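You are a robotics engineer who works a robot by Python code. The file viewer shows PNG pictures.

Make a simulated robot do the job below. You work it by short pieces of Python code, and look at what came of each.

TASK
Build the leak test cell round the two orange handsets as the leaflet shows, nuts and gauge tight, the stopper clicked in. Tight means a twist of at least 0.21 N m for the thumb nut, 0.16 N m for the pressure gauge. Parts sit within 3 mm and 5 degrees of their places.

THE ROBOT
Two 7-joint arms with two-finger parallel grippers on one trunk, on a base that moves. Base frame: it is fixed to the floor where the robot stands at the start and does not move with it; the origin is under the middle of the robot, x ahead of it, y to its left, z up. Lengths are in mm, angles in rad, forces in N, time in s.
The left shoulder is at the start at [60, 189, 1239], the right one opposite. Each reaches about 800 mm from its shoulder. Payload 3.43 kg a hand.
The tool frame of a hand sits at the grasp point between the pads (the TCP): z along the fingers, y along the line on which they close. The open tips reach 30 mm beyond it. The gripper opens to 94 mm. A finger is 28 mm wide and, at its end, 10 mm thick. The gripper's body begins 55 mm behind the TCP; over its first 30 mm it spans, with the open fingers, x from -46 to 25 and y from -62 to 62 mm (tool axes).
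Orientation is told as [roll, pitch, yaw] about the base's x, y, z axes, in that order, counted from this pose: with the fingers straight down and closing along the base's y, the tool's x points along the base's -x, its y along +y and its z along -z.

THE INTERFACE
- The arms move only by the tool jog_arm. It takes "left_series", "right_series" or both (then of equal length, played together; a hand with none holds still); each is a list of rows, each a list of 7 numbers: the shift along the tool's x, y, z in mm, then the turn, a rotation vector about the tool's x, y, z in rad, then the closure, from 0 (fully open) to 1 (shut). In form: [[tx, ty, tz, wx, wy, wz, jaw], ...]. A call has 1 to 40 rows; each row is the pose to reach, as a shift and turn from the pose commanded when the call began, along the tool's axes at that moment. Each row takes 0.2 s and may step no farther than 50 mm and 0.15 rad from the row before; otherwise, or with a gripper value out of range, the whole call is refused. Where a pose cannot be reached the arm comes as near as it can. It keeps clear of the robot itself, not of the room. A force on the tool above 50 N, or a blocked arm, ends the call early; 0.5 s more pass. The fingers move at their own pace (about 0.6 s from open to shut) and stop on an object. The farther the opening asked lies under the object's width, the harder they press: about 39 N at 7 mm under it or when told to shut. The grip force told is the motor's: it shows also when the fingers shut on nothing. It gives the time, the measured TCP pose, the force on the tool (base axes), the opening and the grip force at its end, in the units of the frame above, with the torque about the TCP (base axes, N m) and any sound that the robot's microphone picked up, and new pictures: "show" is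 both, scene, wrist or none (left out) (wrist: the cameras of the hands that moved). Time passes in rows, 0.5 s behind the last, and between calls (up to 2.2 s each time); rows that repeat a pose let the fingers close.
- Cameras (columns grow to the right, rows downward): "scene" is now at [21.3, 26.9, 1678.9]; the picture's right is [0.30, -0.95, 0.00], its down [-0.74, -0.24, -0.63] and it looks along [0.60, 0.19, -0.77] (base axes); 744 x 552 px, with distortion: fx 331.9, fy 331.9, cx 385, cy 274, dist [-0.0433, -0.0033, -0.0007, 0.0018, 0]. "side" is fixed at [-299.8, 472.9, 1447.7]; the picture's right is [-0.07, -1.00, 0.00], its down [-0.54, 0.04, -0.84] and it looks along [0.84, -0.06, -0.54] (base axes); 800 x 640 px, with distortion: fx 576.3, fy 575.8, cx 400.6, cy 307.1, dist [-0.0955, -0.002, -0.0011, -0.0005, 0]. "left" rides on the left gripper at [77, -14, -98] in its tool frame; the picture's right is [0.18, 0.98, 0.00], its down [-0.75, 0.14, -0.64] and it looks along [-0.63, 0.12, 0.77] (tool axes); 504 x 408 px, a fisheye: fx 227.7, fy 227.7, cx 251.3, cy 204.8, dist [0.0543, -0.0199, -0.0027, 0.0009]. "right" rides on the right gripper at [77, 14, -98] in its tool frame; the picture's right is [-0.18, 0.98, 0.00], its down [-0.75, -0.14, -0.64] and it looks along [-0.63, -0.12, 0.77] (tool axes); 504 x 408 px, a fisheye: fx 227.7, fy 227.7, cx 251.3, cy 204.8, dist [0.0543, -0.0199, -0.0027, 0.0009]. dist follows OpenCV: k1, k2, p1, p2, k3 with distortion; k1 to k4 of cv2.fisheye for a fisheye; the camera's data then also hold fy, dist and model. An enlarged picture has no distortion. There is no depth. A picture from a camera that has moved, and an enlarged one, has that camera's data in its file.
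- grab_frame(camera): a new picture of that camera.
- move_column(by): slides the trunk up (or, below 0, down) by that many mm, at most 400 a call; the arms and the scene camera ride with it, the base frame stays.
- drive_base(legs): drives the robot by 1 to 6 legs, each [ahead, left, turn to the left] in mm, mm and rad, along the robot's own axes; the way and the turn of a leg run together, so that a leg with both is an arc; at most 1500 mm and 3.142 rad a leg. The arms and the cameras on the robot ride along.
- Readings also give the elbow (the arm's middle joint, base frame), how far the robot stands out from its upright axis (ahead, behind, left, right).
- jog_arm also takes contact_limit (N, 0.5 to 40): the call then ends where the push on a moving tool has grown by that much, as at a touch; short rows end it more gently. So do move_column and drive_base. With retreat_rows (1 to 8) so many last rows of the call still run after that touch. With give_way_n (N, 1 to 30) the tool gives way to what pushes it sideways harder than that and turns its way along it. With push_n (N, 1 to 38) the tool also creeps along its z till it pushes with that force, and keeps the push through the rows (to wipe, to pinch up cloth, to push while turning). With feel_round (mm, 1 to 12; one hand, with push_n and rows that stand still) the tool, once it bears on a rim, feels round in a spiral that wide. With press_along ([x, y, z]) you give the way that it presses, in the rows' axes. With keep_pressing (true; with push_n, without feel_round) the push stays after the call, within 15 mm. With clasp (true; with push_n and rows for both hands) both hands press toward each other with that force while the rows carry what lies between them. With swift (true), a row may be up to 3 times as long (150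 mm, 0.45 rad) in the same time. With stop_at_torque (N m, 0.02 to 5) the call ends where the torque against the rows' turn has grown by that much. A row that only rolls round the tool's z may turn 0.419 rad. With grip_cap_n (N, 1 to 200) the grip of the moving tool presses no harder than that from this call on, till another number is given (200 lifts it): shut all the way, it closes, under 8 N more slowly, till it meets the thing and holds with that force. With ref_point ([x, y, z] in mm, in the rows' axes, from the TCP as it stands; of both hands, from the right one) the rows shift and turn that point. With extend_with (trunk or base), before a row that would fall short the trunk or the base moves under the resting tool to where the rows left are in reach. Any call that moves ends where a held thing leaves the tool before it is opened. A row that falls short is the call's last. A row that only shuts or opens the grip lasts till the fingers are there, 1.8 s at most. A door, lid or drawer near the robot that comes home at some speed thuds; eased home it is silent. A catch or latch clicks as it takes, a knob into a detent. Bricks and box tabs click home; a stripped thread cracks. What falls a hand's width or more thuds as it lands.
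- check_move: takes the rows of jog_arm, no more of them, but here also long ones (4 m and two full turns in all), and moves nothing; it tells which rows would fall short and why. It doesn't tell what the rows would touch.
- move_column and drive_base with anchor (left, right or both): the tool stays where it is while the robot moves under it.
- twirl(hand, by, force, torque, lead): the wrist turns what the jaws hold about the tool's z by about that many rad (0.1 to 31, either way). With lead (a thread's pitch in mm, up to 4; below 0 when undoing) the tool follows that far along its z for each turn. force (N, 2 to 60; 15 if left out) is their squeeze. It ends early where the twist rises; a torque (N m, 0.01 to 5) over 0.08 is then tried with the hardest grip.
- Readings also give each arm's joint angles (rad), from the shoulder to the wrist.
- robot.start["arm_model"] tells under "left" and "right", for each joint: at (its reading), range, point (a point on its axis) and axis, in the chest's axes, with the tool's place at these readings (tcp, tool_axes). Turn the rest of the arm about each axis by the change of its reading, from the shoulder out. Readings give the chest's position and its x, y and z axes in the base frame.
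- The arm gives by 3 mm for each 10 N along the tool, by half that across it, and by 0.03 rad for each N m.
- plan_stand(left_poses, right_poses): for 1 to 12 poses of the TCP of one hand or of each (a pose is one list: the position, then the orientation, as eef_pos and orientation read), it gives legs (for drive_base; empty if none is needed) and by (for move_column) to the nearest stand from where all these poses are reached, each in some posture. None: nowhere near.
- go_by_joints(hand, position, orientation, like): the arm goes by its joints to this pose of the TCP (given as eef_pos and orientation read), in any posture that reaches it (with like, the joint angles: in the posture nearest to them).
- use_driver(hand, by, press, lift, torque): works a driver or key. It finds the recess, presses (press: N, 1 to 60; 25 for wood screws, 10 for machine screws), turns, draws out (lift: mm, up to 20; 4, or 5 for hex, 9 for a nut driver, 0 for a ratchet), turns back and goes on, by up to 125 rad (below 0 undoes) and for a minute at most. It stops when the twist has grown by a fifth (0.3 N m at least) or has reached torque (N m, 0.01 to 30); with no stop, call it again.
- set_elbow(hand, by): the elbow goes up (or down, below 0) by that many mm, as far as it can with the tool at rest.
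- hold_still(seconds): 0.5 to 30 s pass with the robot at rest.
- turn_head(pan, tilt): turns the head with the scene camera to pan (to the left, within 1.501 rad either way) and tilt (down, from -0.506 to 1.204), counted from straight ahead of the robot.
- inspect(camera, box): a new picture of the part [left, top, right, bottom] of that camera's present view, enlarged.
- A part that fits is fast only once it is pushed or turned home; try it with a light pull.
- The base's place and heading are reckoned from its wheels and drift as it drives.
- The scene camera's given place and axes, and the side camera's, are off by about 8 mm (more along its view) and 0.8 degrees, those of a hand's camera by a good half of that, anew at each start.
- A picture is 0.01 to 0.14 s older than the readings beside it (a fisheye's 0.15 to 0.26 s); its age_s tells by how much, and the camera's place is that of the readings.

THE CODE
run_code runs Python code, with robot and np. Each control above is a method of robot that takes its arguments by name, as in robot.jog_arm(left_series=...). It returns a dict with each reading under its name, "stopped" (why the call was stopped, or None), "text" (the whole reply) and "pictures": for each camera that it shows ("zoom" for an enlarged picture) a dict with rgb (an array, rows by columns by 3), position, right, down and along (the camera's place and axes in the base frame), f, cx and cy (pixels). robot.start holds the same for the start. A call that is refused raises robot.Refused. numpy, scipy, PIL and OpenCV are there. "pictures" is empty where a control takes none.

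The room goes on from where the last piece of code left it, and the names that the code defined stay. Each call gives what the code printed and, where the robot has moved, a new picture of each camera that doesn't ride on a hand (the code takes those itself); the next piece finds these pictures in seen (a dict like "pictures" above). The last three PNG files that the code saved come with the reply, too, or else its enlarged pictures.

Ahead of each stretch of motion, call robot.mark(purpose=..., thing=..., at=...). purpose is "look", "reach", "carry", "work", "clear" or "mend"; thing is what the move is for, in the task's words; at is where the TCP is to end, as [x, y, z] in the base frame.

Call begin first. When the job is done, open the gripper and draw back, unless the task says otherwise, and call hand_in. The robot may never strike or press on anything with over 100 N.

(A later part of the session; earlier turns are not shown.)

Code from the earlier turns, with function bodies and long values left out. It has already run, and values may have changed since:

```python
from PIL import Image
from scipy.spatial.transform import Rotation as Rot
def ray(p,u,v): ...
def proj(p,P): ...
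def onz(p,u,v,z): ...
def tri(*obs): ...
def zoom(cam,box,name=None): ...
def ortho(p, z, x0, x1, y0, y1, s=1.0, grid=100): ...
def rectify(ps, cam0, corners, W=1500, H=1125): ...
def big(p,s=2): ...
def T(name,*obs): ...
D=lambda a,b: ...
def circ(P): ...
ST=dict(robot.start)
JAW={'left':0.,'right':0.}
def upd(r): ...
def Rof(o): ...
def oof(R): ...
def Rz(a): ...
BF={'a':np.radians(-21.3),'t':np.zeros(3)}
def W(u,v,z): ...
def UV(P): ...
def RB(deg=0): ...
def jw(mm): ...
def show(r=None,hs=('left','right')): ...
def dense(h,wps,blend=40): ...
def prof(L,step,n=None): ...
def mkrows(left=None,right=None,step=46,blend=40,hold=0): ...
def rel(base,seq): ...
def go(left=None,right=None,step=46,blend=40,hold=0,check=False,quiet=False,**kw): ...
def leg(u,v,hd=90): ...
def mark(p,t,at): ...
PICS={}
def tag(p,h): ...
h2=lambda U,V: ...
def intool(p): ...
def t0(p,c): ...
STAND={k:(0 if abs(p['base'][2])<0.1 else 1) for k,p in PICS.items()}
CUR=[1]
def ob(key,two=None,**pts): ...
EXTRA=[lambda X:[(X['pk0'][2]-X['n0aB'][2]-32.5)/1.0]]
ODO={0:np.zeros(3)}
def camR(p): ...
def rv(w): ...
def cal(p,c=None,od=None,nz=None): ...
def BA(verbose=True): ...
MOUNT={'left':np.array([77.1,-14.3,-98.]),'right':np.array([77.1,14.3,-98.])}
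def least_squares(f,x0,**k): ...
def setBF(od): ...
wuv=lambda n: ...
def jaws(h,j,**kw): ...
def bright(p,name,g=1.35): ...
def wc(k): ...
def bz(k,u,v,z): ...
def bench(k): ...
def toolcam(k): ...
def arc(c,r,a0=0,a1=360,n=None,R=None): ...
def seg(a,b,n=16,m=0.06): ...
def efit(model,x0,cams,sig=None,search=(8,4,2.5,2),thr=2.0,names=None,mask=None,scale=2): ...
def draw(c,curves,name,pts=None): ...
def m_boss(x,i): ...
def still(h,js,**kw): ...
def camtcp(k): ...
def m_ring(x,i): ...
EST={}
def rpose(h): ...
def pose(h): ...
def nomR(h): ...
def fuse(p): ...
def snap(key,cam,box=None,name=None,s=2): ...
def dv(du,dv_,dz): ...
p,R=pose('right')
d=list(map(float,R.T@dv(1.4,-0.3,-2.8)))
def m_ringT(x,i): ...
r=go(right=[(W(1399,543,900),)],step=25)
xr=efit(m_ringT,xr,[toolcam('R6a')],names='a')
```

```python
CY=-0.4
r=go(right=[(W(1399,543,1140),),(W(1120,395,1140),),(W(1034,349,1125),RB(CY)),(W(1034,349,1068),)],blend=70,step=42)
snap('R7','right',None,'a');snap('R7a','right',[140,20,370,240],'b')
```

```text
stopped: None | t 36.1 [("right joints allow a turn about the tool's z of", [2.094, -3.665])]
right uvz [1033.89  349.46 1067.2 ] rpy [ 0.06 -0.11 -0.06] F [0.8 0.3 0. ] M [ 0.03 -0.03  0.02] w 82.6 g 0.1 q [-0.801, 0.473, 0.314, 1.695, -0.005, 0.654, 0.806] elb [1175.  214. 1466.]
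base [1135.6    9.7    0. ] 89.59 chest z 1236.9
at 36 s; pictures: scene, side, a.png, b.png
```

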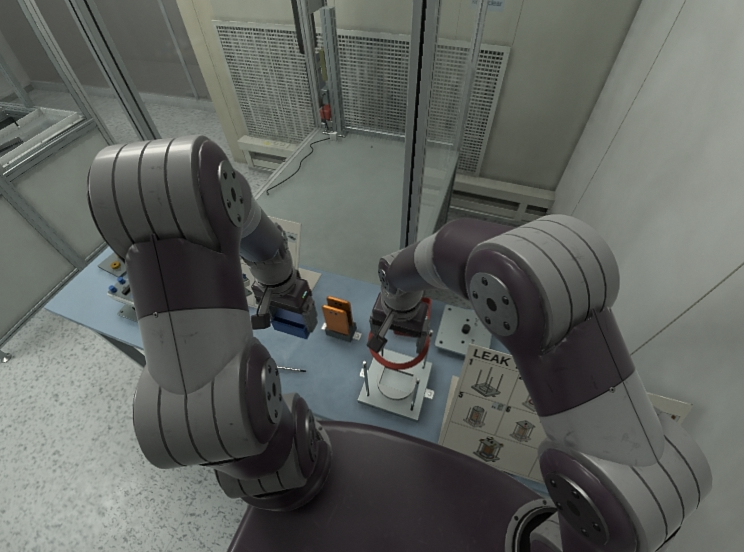

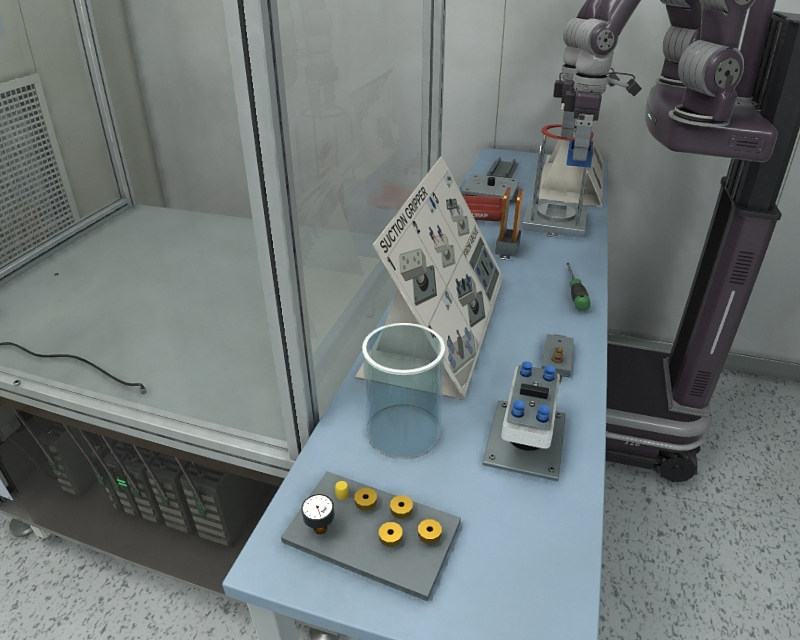

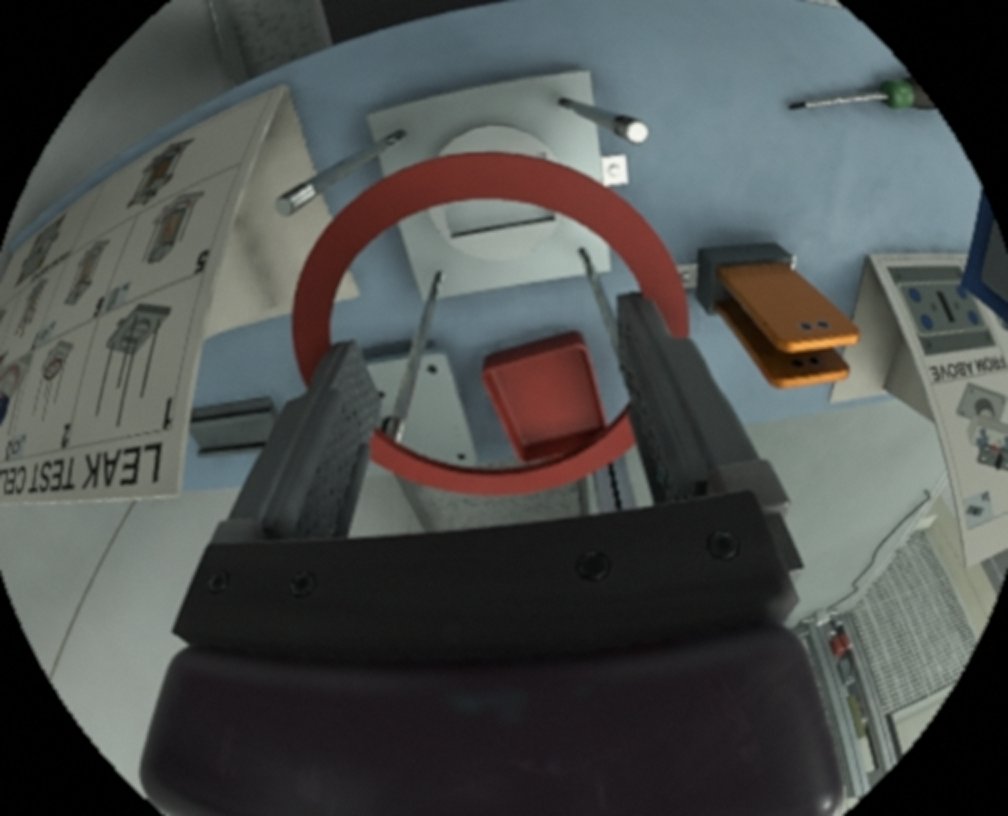

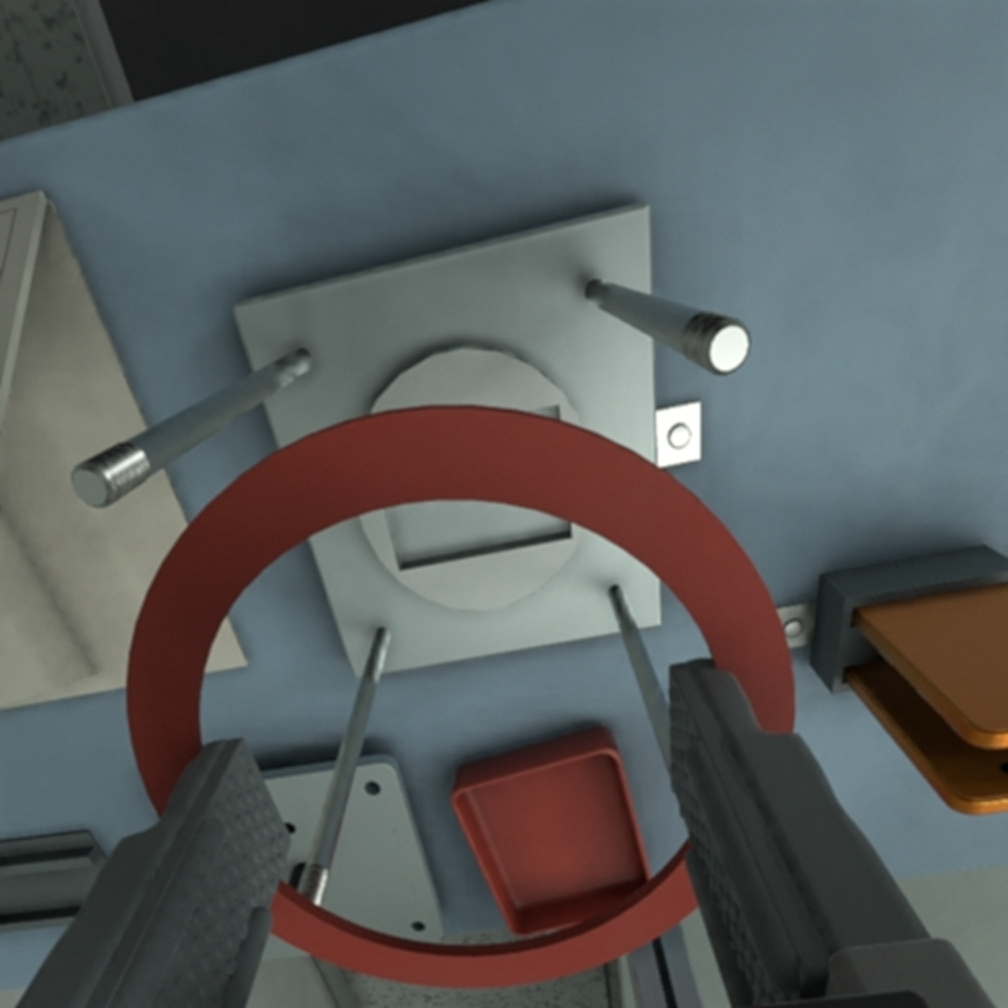

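```python
ob('R7a',rFR=(729,348),rBR=(90,486),pk0=(571,538),pk1=(400,570),pk3=(560,405),tab=(680,436),lh3=(373,788),lh0=(419,926))
EXTRA.append(lambda X:((X['rFL']+X['rBL']+X['rFR']+X['rBR']-X['pk0']-X['pk1']-X['pk2']-X['pk3'])/4)[:2]/0.15)
EXTRA.append(lambda X:(X['rFL']+X['rBR']-X['rFR']-X['rBL'])[:2]/0.1)
BA();setBF(ODO[2])
for n in ['pk0','pk1','pk2','pk3','rFL','rBL','rFR','rBR','lh0','n1aB']: print(n,wuv(n).round(2))
C=np.mean([wuv(n) for n in['pk0','pk1','pk2','pk3']],0);print(C,UV(pose('right')[0]))
assert np.linalg.norm((UV(pose('right')[0])-C)[:2])<3
r=go(right=[(W(C[0],C[1],874),RB(CY))],step=28)
snap('R8a','right',[120,50,380,270],'a');snap('sd8a','side',[516,176,596,240],'b')
```

```text
cost 119.55814317367194 525 229
L0f 0.28 []
L1a 0.51 []
L2a 0.3 []
L2n 0.25 []
L2t 0.26 []
L3 0.23 []
L6a 0.35 []
R2a 0.65 []
R3a 0.22 []
R3b 0.31 []
R7a 0.35 []
sc1a 0.65 []
sc2a 0.42 []
sc2b 0.32 []
sd2n 0.58 []
sd4a 0.4 []
zd_base 0.69 []
zd_gas 0.32 []
zd_mid 1.03 [('rBL', array([ 0.2, -2.5]))]
zd_nest 0.6 []
zd_tray 0.64 []
zl_nest 0.63 []
zl_tray 0.41 []
zs_base 0.65 []
zs_gas 0.54 []
zs_mid 0.49 []
left fingers [ 0.   0.8  0.2  1.1 -0.5  0.1  0.8 -1.1 -0.3  0.4 -0.1 -0.2 -0.1 -0.3  0.3 -0.1]
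right fingers [-0.3 -0.4  0.2  0.1 -0.1 -0.7  0.3 -0.1  0.3  0.6 -0.1  0.1 -0.1 -0.3 -0.2 -0.1]
F [ 13.578  48.23   29.879  23.891  39.903  21.916 -64.603]
left [ 1.4  -2.66 -2.85] [ 0.15  0.12 -0.1 ] +- [0.15 0.47 0.94] [0.05 0.05 0.05]
right [ 5.55 -3.36  0.24] [-0.12 -0.43  0.06] +- [0.2  0.47 0.94] [0.07 0.06 0.06]
scene [-3.63  4.19  2.75] [-0.28  0.03 -0.05] +- [0.97 1.02 1.26] [0.06 0.06 0.07]
side [-3.08 -2.56  4.8 ] [-0.4   0.15  0.18] +- [1.08 0.96 1.16] [0.04 0.08 0.05]
{0: array([0., 0., 0.]), 1: array([ 6.089, -4.408,  0.013]), 2: array([26.629, -5.196,  0.006])}
pk0 [995.34 373.95 831.33]
pk1 [1074.24  373.25  831.34]
pk2 [1074.56  322.21  831.29]
pk3 [994.91 322.69 831.37]
rFL [ 976.78  407.05 1018.28]
rBL [1093.01  405.86 1018.39]
rFR [ 976.24  290.48 1018.29]
rBR [1092.43  289.28 1018.4 ]
lh0 [1126.09  608.23  825.17]
n1aB [-71.66 258.94 800.47]
[1034.763  348.025  831.333] [1034.064  348.654 1068.08 ]
stopped: None | t 38.5 [("right joints allow a turn about the tool's z of", [2.094, -3.665])]
right uvz [1034.93  347.55  874.7 ] rpy [-0.23 -0.06 -0.55] F [-0.  -0.4  0.2] M [-0.03 -0.    0.02] w 82.6 g 0.0 q [-0.803, 0.951, 0.415, 1.485, -0.009, 0.29, 0.82] elb [1116.  269. 1330.]
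base [1136.4    8.7    0. ] 89.63 chest z 1240.7
at 38 s; pictures: scene, side, a.png, b.png
```

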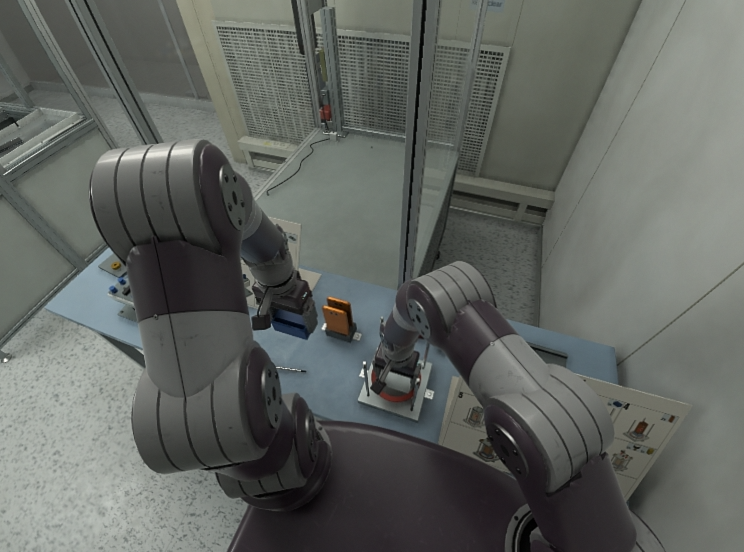

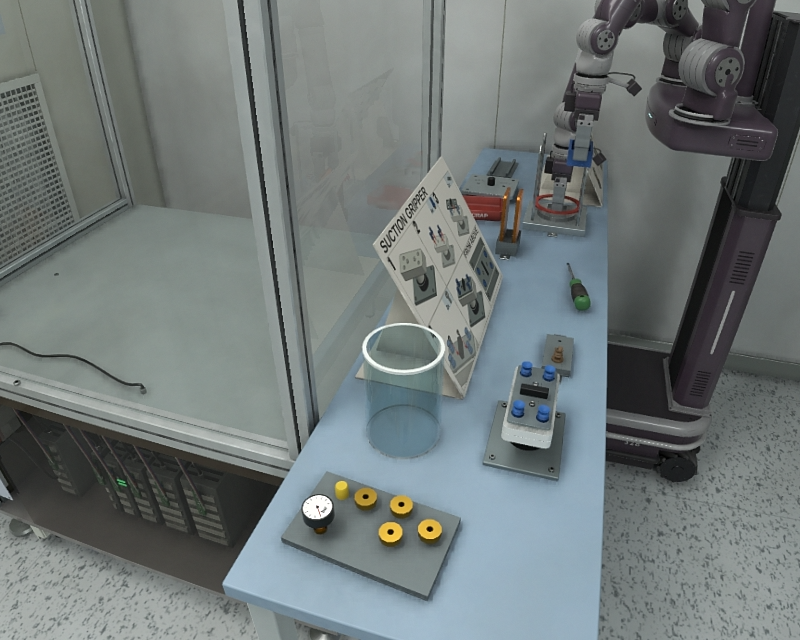

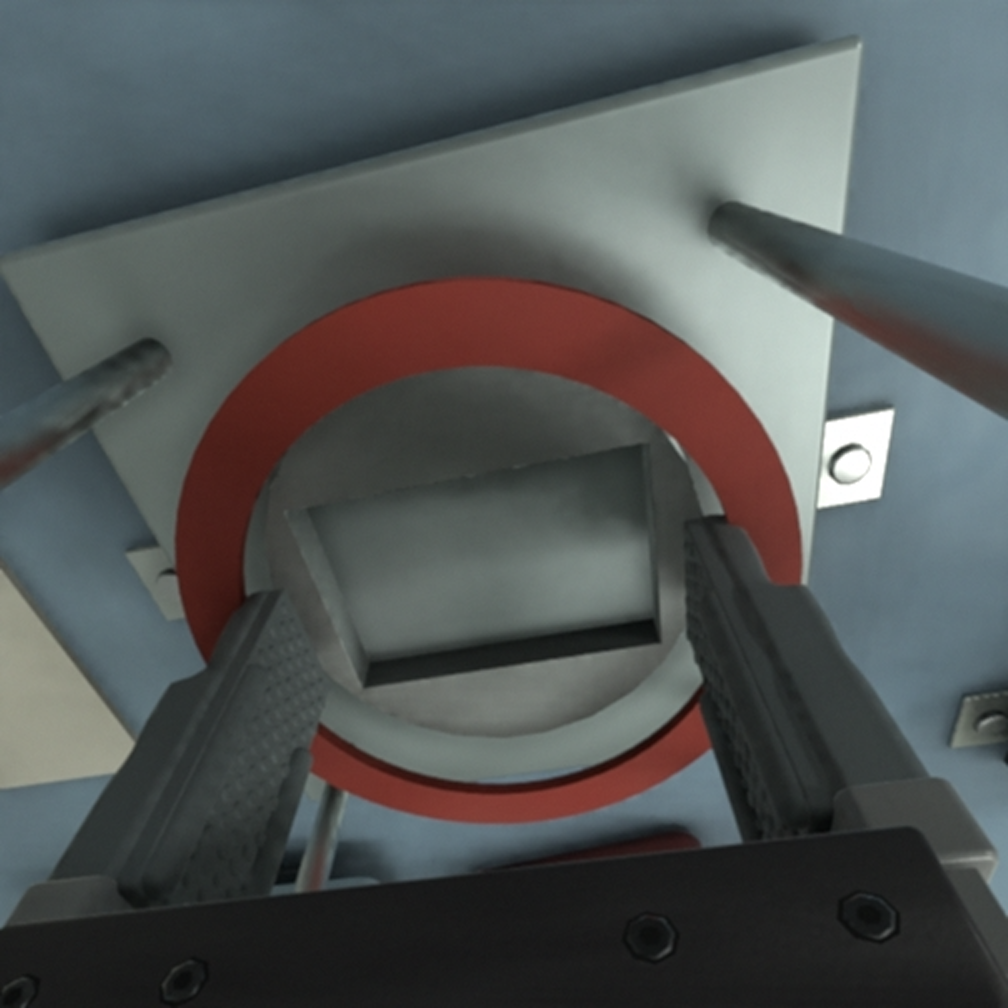

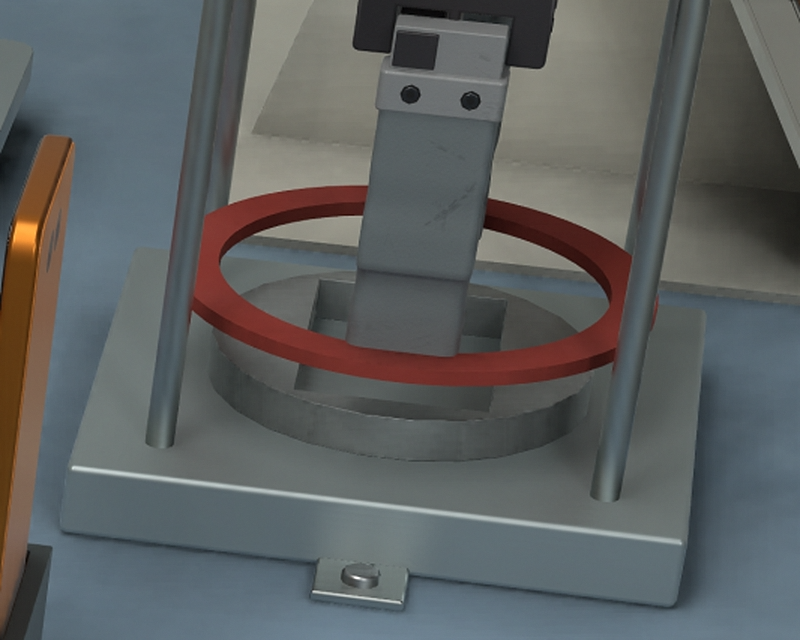

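```python
PKL,PKW,RBOSS=79.4,51.2,50.75
def rect(c,L,Wd,yaw,n=14,m=.08):
    Q=Rz(np.radians(yaw));k=[np.array(c)+Q@np.array([a*L/2,b*Wd/2,0]) for a,b in((-1,-1),(1,-1),(1,1),(-1,1))]
    return [seg(k[i],k[(i+1)%4],n,m) for i in range(4)]  # near,+u,far,-u
def m_pk(x,i): return rect(x[:3],PKL,PKW,x[3])+[arc(x[:3],RBOSS,40,140),arc(x[:3],RBOSS,-35,-8),arc(x[:3],RBOSS,190,210)]
xp=efit(m_pk,[*C,CY],[bench('R8a')],search=(4,2.5,2),names='a')
def m_rg(x,i):
    c=x[:3];ro,ri=63.8,51.6
    return [arc(c,ro,180,360),arc(c,ri,202,338),arc(c,ro,62,118),arc(c,ri,60,120)]
xr=efit(m_rg,[C[0],C[1],851],[bench('R8a')])
print('hand cam: ring-boss',xr[:3]-xp[:3],'tcp',UV(pose('right')[0]))
xp2=efit(lambda x,i:[arc(x,RBOSS,0,356)],C,[bench('zd_base')],sig=[.01,9,9],search=(4,2.5,2))
xr2=efit(lambda x,i:[arc(x,51.6,40,320),arc(x,63.8,20,50),arc(x,63.8,-60,-25),arc(x,63.8,125,245)],[C[0]+xr[0]-xp[0],C[1],851],[bench('sd8a')],sig=[.01,9,9],names='b')
print('side: ring-boss',xr2-xp2)
```

```text
fit [1036.89  347.42  832.46   -0.14] n 84 med px 0.25 sd [0.05 0.1  0.13 0.14]
fit [1035.    347.3   853.09] n 105 med px 0.3 sd [0.05 0.03 0.08]
hand cam: ring-boss [-1.894 -0.124 20.633] tcp [1035.052  347.44   875.297]
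fit [1034.76  348.26  831.45] n 89 med px 0.53 sd [0.01 0.04 0.03]
fit [1032.87  347.63  852.18] n 82 med px 0.31 sd [0.01 0.04 0.02]
side: ring-boss [-1.894 -0.623 20.731]
at 38 s; pictures: a.png, b.png
```

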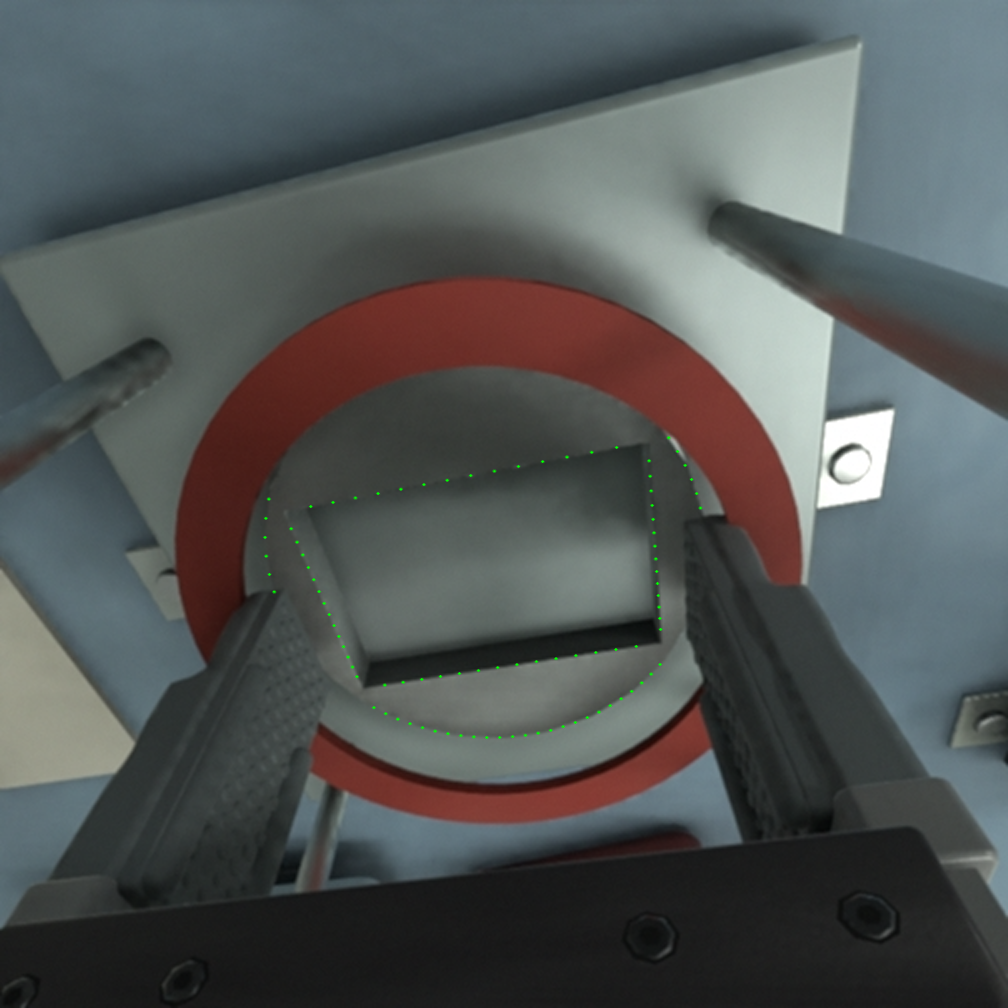

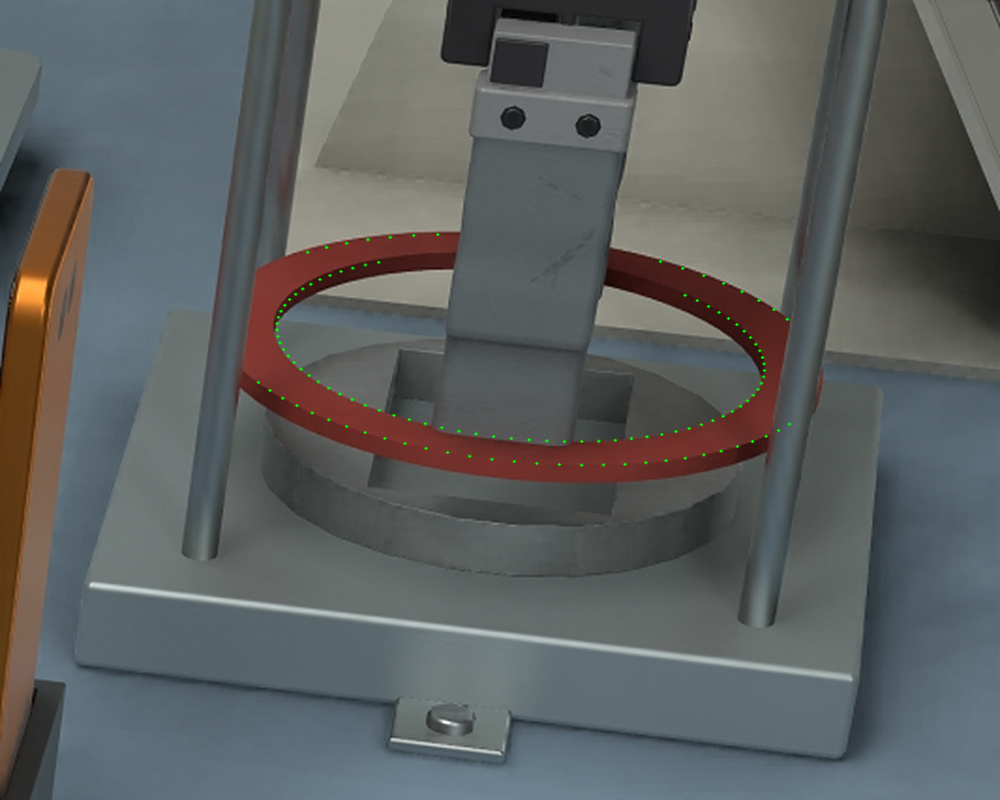

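```python
def nudge(h,du,dv_,dz,rot=(0,0,0),n=None,jaw=None,hold=0,first=False,**kw):
    p,R=pose(h);n=n or max(1,int(np.ceil(np.linalg.norm([du,dv_,dz])/6)))
    w=R.T@dv(*np.radians(rot));j=JAW[h] if jaw is None else jaw;rows=[]
    for i in range(1,n+1):
        t=i/n;s=min(1,2*t) if first else t
        rows.append([*map(float,R.T@dv(du*s,dv_*s,dz*t)),*map(float,w*s),j])
    r=upd(robot.jog_arm(**{h+'_series':rows+[rows[-1]]*hold},**kw));JAW[h]=j;show(r,[h]);return r
nudge('right',1.9,0.4,-12.3,n=3)
def ringchk(k):
    snap(k,'right',[120,50,380,270],'a');snap(k+'s','side',[516,176,596,240],'b');t=UV(pose('right')[0])
    xp=efit(m_pk,[1036.9,347.5,832.4,CY],[bench(k)],search=(6,4,2.5,2))
    xr=efit(m_rg,t-[0,0,22.3],[bench(k)]);print('hand cam: ring-boss',xr[:3]-xp[:3])
    xr2=efit(lambda x,i:[arc(x,51.6,40,320),arc(x,63.8,20,50),arc(x,63.8,-60,-25),arc(x,63.8,125,245)],xp2+xr[:3]-xp[:3],[bench(k+'s')],sig=[.01,9,9]);print('side: ring-boss',xr2-xp2)
ringchk('R9')
```

```text
stopped: None | t 39.3 [("right joints allow a turn about the tool's z of", [2.094, -3.665])]
right uvz [1036.34  348.86  861.8 ] rpy [-0.23 -0.06 -0.55] F [-0.6  0.4 -1. ] M [ 0.   -0.01  0.  ] w 82.6 g 0.1 q [-0.798, 0.986, 0.421, 1.459, -0.009, 0.276, 0.815] elb [1113.  273. 1321.]
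base [1136.4    8.7    0. ] 89.63 chest z 1240.7
fit [1036.87  348.11  830.44   -0.39] n 84 med px 0.25 sd [0.05 0.09 0.12 0.13]
fit [1036.75  348.94  840.39] n 104 med px 0.4 sd [0.05 0.04 0.07]
hand cam: ring-boss [-0.119  0.829  9.952]
fit [1034.64  348.48  839.88] n 84 med px 0.28 sd [0.01 0.04 0.02]
side: ring-boss [-0.119  0.222  8.434]
at 39 s; pictures: scene, side, a.png, b.png
```

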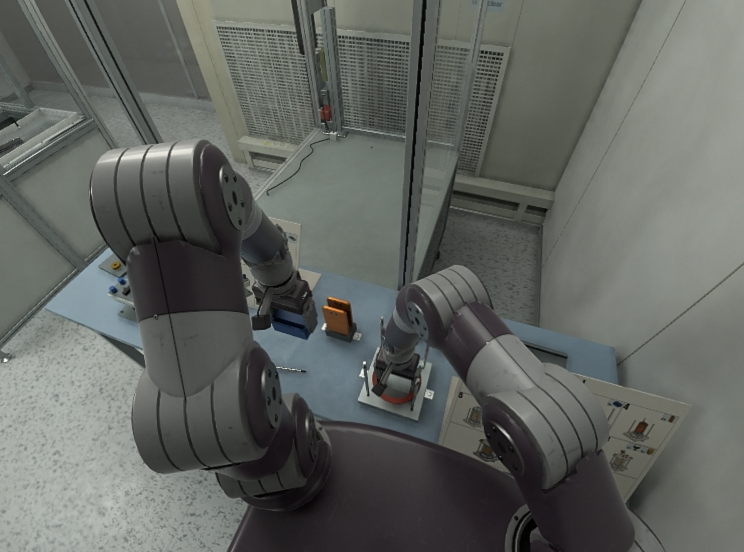

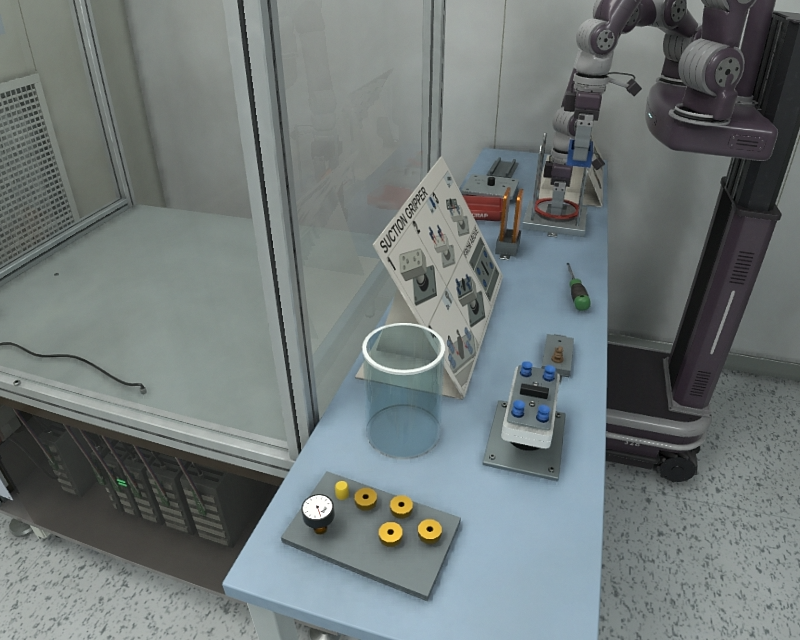

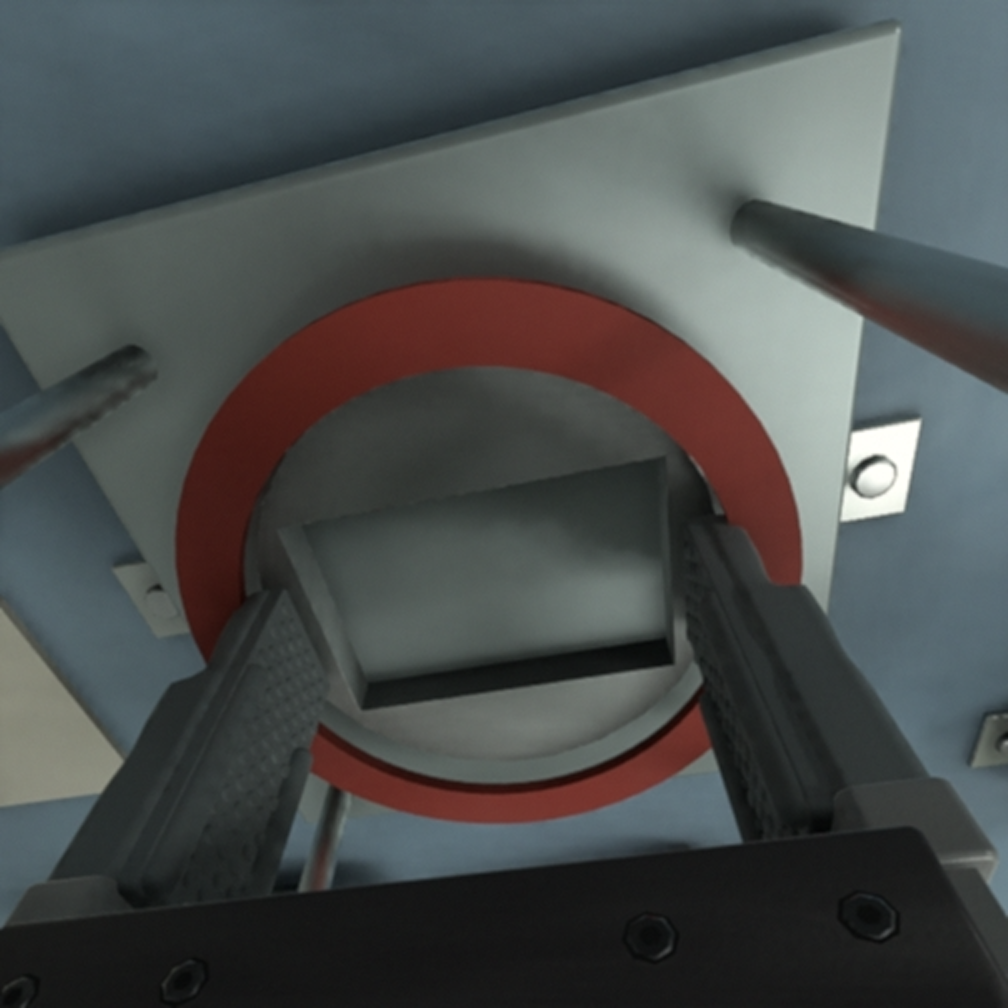

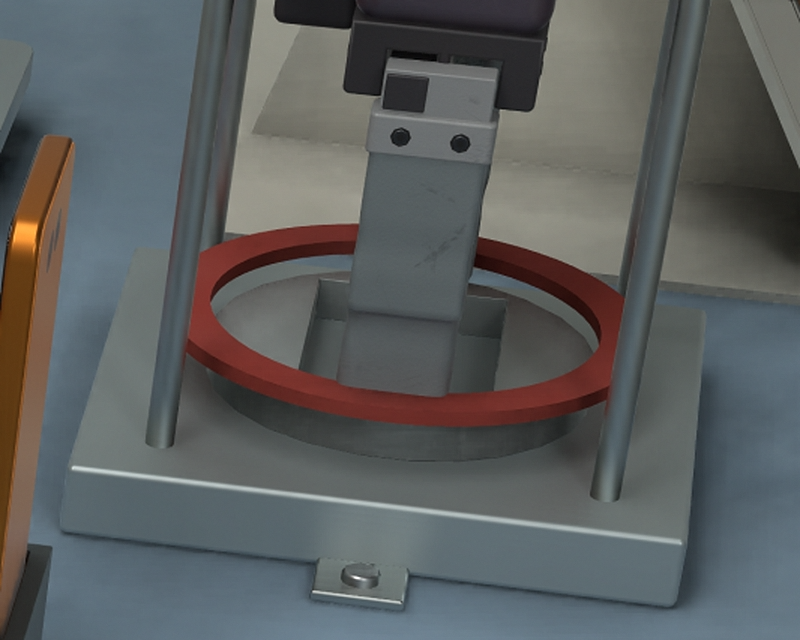

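```python
ringchk('R9b');print(PICS['R9'].get('age_s'),PICS['R9b'].get('age_s'),PICS['R9']['tp'],PICS['R9b']['tp'])
r=robot.grab_frame(camera='right');print(r['text'],r.keys())
```

```text
fit [1036.85  348.15  830.38   -0.32] n 82 med px 0.24 sd [0.05 0.09 0.12 0.14]
fit [1036.75  348.93  840.41] n 104 med px 0.36 sd [0.05 0.04 0.07]
hand cam: ring-boss [-0.094  0.785 10.034]
fit [1034.67  348.46  839.89] n 84 med px 0.33 sd [0.01 0.04 0.02]
side: ring-boss [-0.094  0.205  8.439]
0.217 0.217 [1067.95   -46.492  862.788] [1067.95   -46.492  862.788]
taken dict_keys(['stopped', 'text', 'taken', 'pictures'])
at 39 s; pictures: a.png, b.png
```

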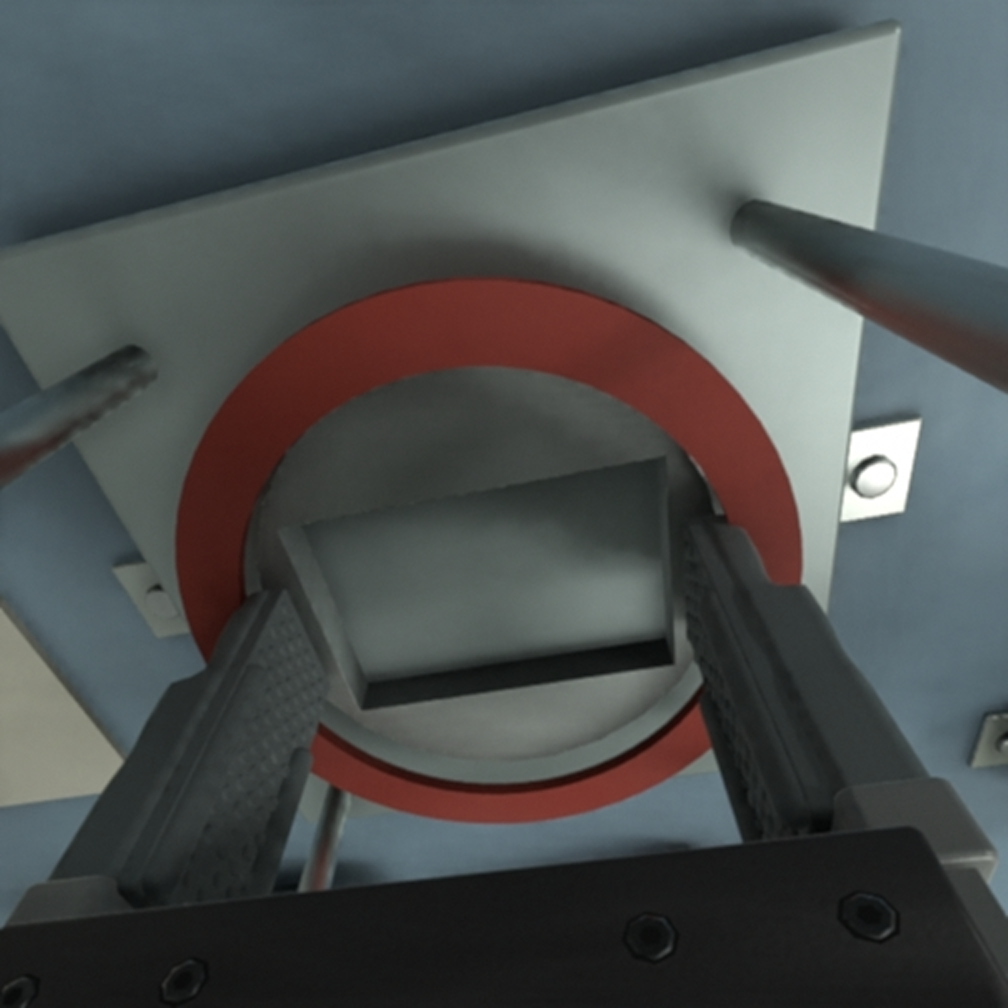

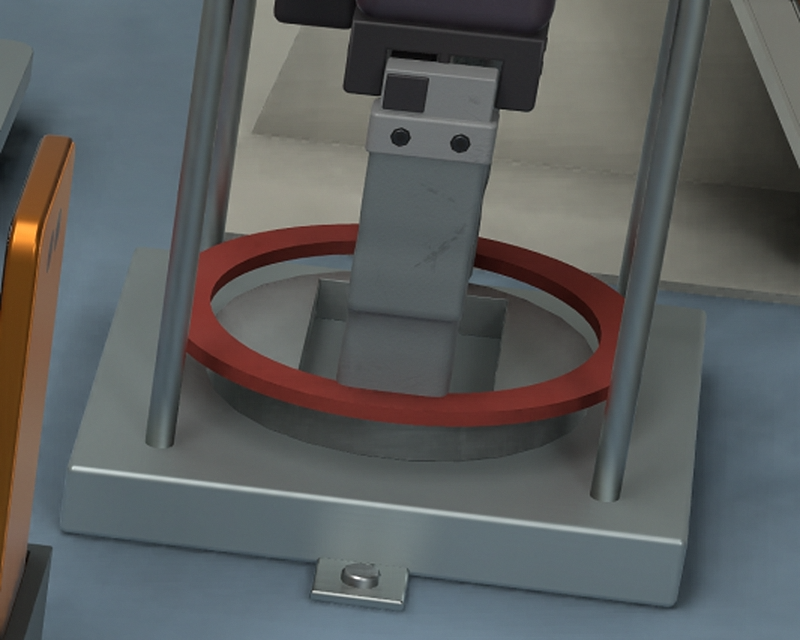

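```python
nudge('right',0.1,-0.4,-0.7,n=1)
still('right',[jw(74)]*2)
snap('R10','right',[120,50,380,270],'a');snap('sd10','side',[516,176,596,240],'b')
```

```text
stopped: None | t 39.7 [("right joints allow a turn about the tool's z of", [2.094, -3.665])]
right uvz [1036.59  349.06  861.3 ] rpy [-0.11 -0.06 -0.55] F [-0.6 -0.1  0.7] M [-0.04  0.06  0.01] w 82.6 g 0.1 q [-0.796, 0.988, 0.421, 1.459, -0.007, 0.274, 0.813] elb [1114.  274. 1320.]
base [1136.4    8.7    0. ] 89.63 chest z 1240.7
stopped: None | t 40.4 [('left_mean force', [-0.07, 0.11, -1.21]), ('right_mean force', [0.13, 0.42, 2.01]), ("right joints allow a turn about the tool's z of", [2.094, -3.665])]
right uvz [1036.59  349.06  862.  ] rpy [ 0.06  0.06 -0.55] F [0.1 1.7 3.5] M [ 0.06  0.23 -0.09] w 72.8 g 0.6 q [-0.796, 0.988, 0.422, 1.461, 0.0, 0.271, 0.806] elb [1114.  274. 1320.]
base [1136.4    8.7    0. ] 89.63 chest z 1240.7
at 40 s; pictures: scene, side, a.png, b.png
```

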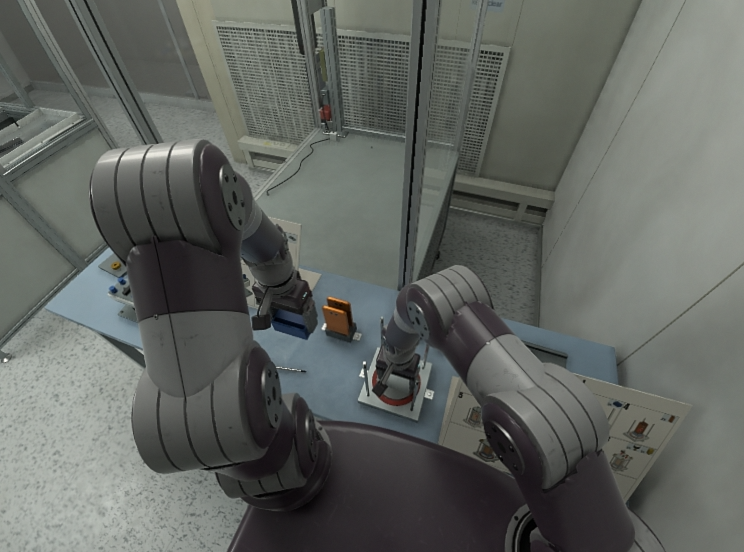

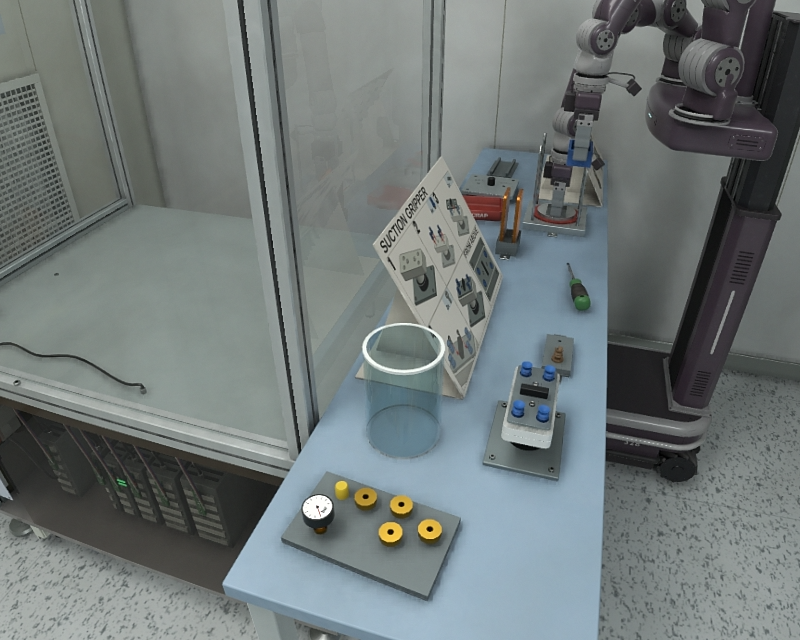

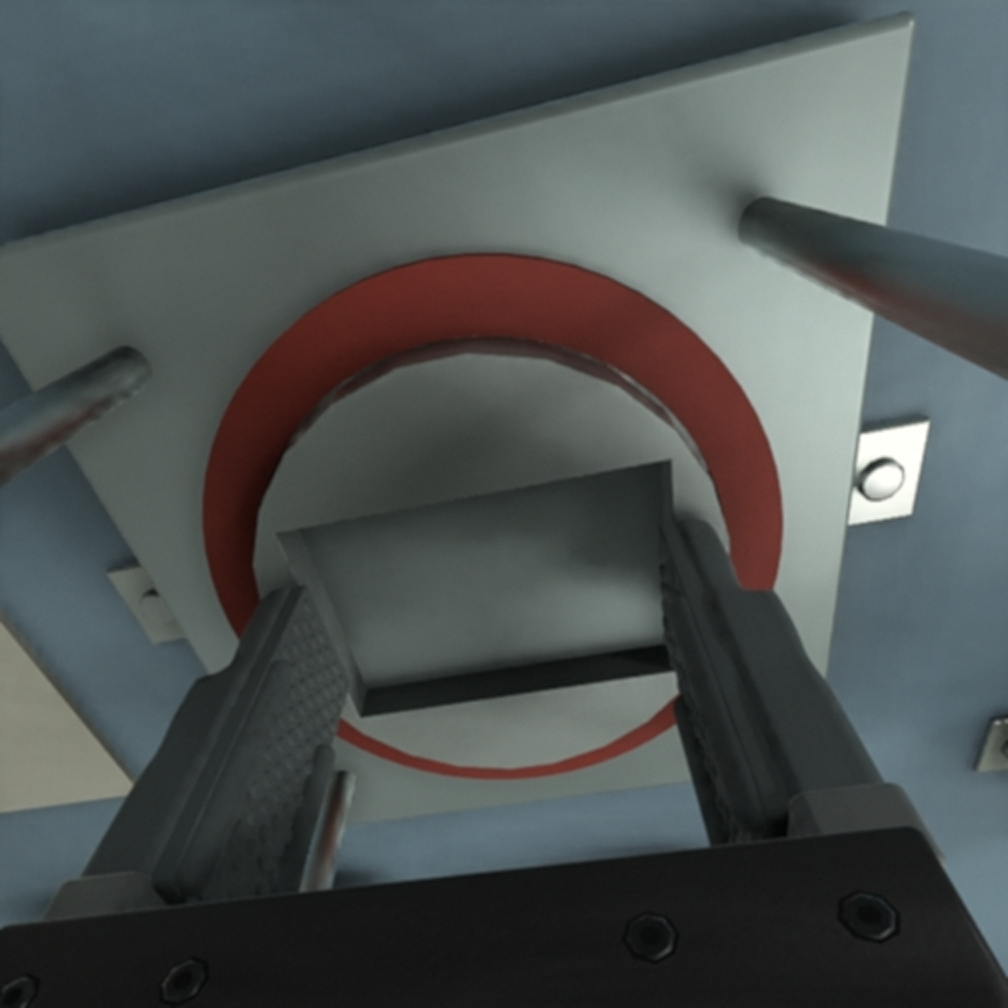

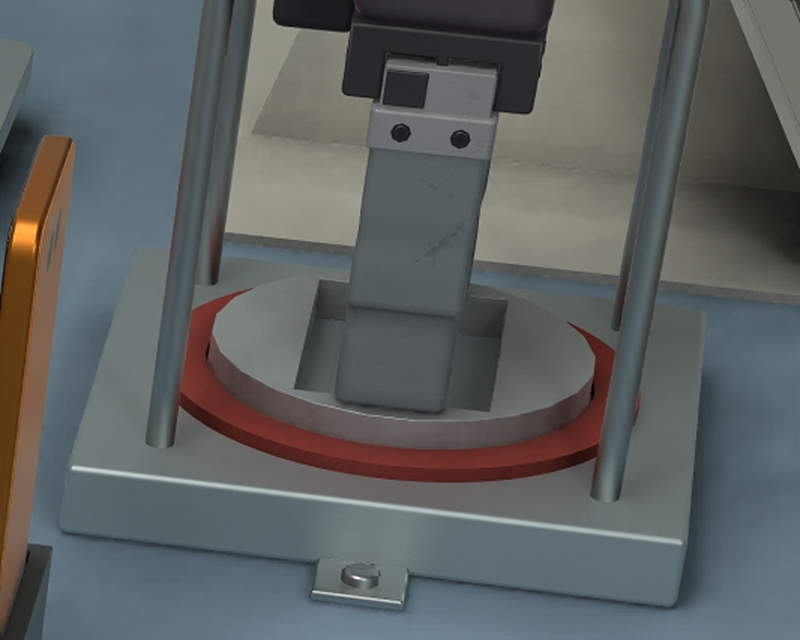

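```python
def mkrows(left=None,right=None,step=46,blend=40,hold=0,lag=None):
    d={h:dense(h,w,blend[h] if isinstance(blend,dict) else blend) for h,w in(('left',left),('right',right)) if w}
    n=max(len(prof(L,step)) for f,L in d.values());out={}
    for h,(f,L) in d.items():
        if lag is None: out[h]=[f(s) for s in prof(L,step,n)]
        else: out[h]=[f(0)]*lag.get(h,0)+[f(s) for s in prof(L,step)]
    n=max(len(s) for s in out.values())+hold
    return {h:s+[s[-1]]*(n-len(s)) for h,s in out.items()}
def go(left=None,right=None,step=46,blend=40,hold=0,check=False,quiet=False,lag=None,**kw):
    o=mkrows(left,right,step,blend,hold,lag);n=len(next(iter(o.values())))
    base={h:pose(h) for h in o}
    if len(o)==2: print('least hand distance',round(min(np.linalg.norm((a[0]-b[0])[:2]) for a,b in zip(o['left'],o['right']))))
    if check:
        k=int(np.ceil(n/40));r=robot.check_move(**{h+'_series':rel(base[h],s[::-1][::k][::-1]) for h,s in o.items()});print(n,'rows;',r['text']);return r
    for i in range(0,n,40):
        r=upd(robot.jog_arm(**{h+'_series':rel(base[h],s[i:i+40]) for h,s in o.items()},**kw))
        for h,s in o.items(): base[h]=s[i:i+40][-1][:2];JAW[h]=s[i:i+40][-1][2]
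        if r['stopped']: break
    if not quiet: show(r,tuple(o))
    return r
def m_nestT(x,i):
    c=x[:3];R=rv(np.radians(x[3:6]));L,Wd,H=x[6:9]
    P=lambda a,b,z=0:c+R@np.array([a*Wd/2,b*L/2,z])
    return [seg(P(1,-1),P(1,1)),seg(P(-1,-1),P(-1,1)),seg(P(1,-1),P(-1,-1)),seg(P(1,1),P(-1,1)),seg(P(1,-1,H),P(1,1,H)),seg(P(1,-1),P(1,-1,H),8),seg(P(1,1),P(1,1,H),8)]
xn=efit(m_nestT,[0,0,13,0,0,0,78,49.8,33.5],[toolcam('L4')],sig=[9,9,9,1,1,3,.01,1,1])
xn=efit(m_nestT,xn,[toolcam('L5')],sig=[9,9,9,1,1,3,.01,1,1],search=(3,2))
mark('clear','red gasket ring',W(1300,310,1135))
r=go(right=[(W(1036,348.5,1135),),(W(1300,310,1135),RB(0))],blend=45)
assert r['stopped'] is None
mark('carry','blue nest',W(1035,348,866))
r=go(left=[(W(1035,348,1095),RB(CY)),(W(1035,348,1040),)],blend=25,hold=1)
snap('L7','left',[135,20,365,240],'a')
```

```text
fit [ 2.52 -0.29 11.64  0.03 -0.18  0.13 78.   44.8  34.14] n 96 med px 0.1 sd [0.12 0.07 0.14 0.23 0.21 0.14 0.01 0.16 0.33]
fit [ 2.4  -0.27 11.4   0.23  0.05  0.14 78.   44.66 34.33] n 91 med px 0.06 sd [0.12 0.06 0.15 0.22 0.21 0.13 0.01 0.17 0.33]
stopped: None | t 43.7 [("right joints allow a turn about the tool's z of", [2.793, -2.967])]
right uvz [1300.38  307.42 1134.1 ] rpy [ 0.11 -0.06 -0.03] F [-0.7 -0.3  0.6] M [-0.02  0.02  0.05] w 72.7 g 0.2 q [-0.098, -0.099, 0.358, 2.276, 0.003, 0.604, 0.096] elb [1320.  125. 1542.]
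base [1136.4    8.7    0. ] 89.63 chest z 1239.0
stopped: None | t 45.8 [("left joints allow a turn about the tool's z of", [3.316, -2.618])]
left uvz [1036.59  349.06 1037.4 ] rpy [ 0.   -0.06 -0.26] F [ 0.2  0.4 -2. ] M [ 0.01 -0.02 -0.01] w 77.7 g 39.1 q [-0.307, 0.131, 0.684, 1.937, 0.002, 0.389, 0.302] elb [ 995.  220. 1480.]
base [1136.4    8.7    0. ] 89.63 chest z 1239.8
at 46 s; pictures: scene, side, a.png
```

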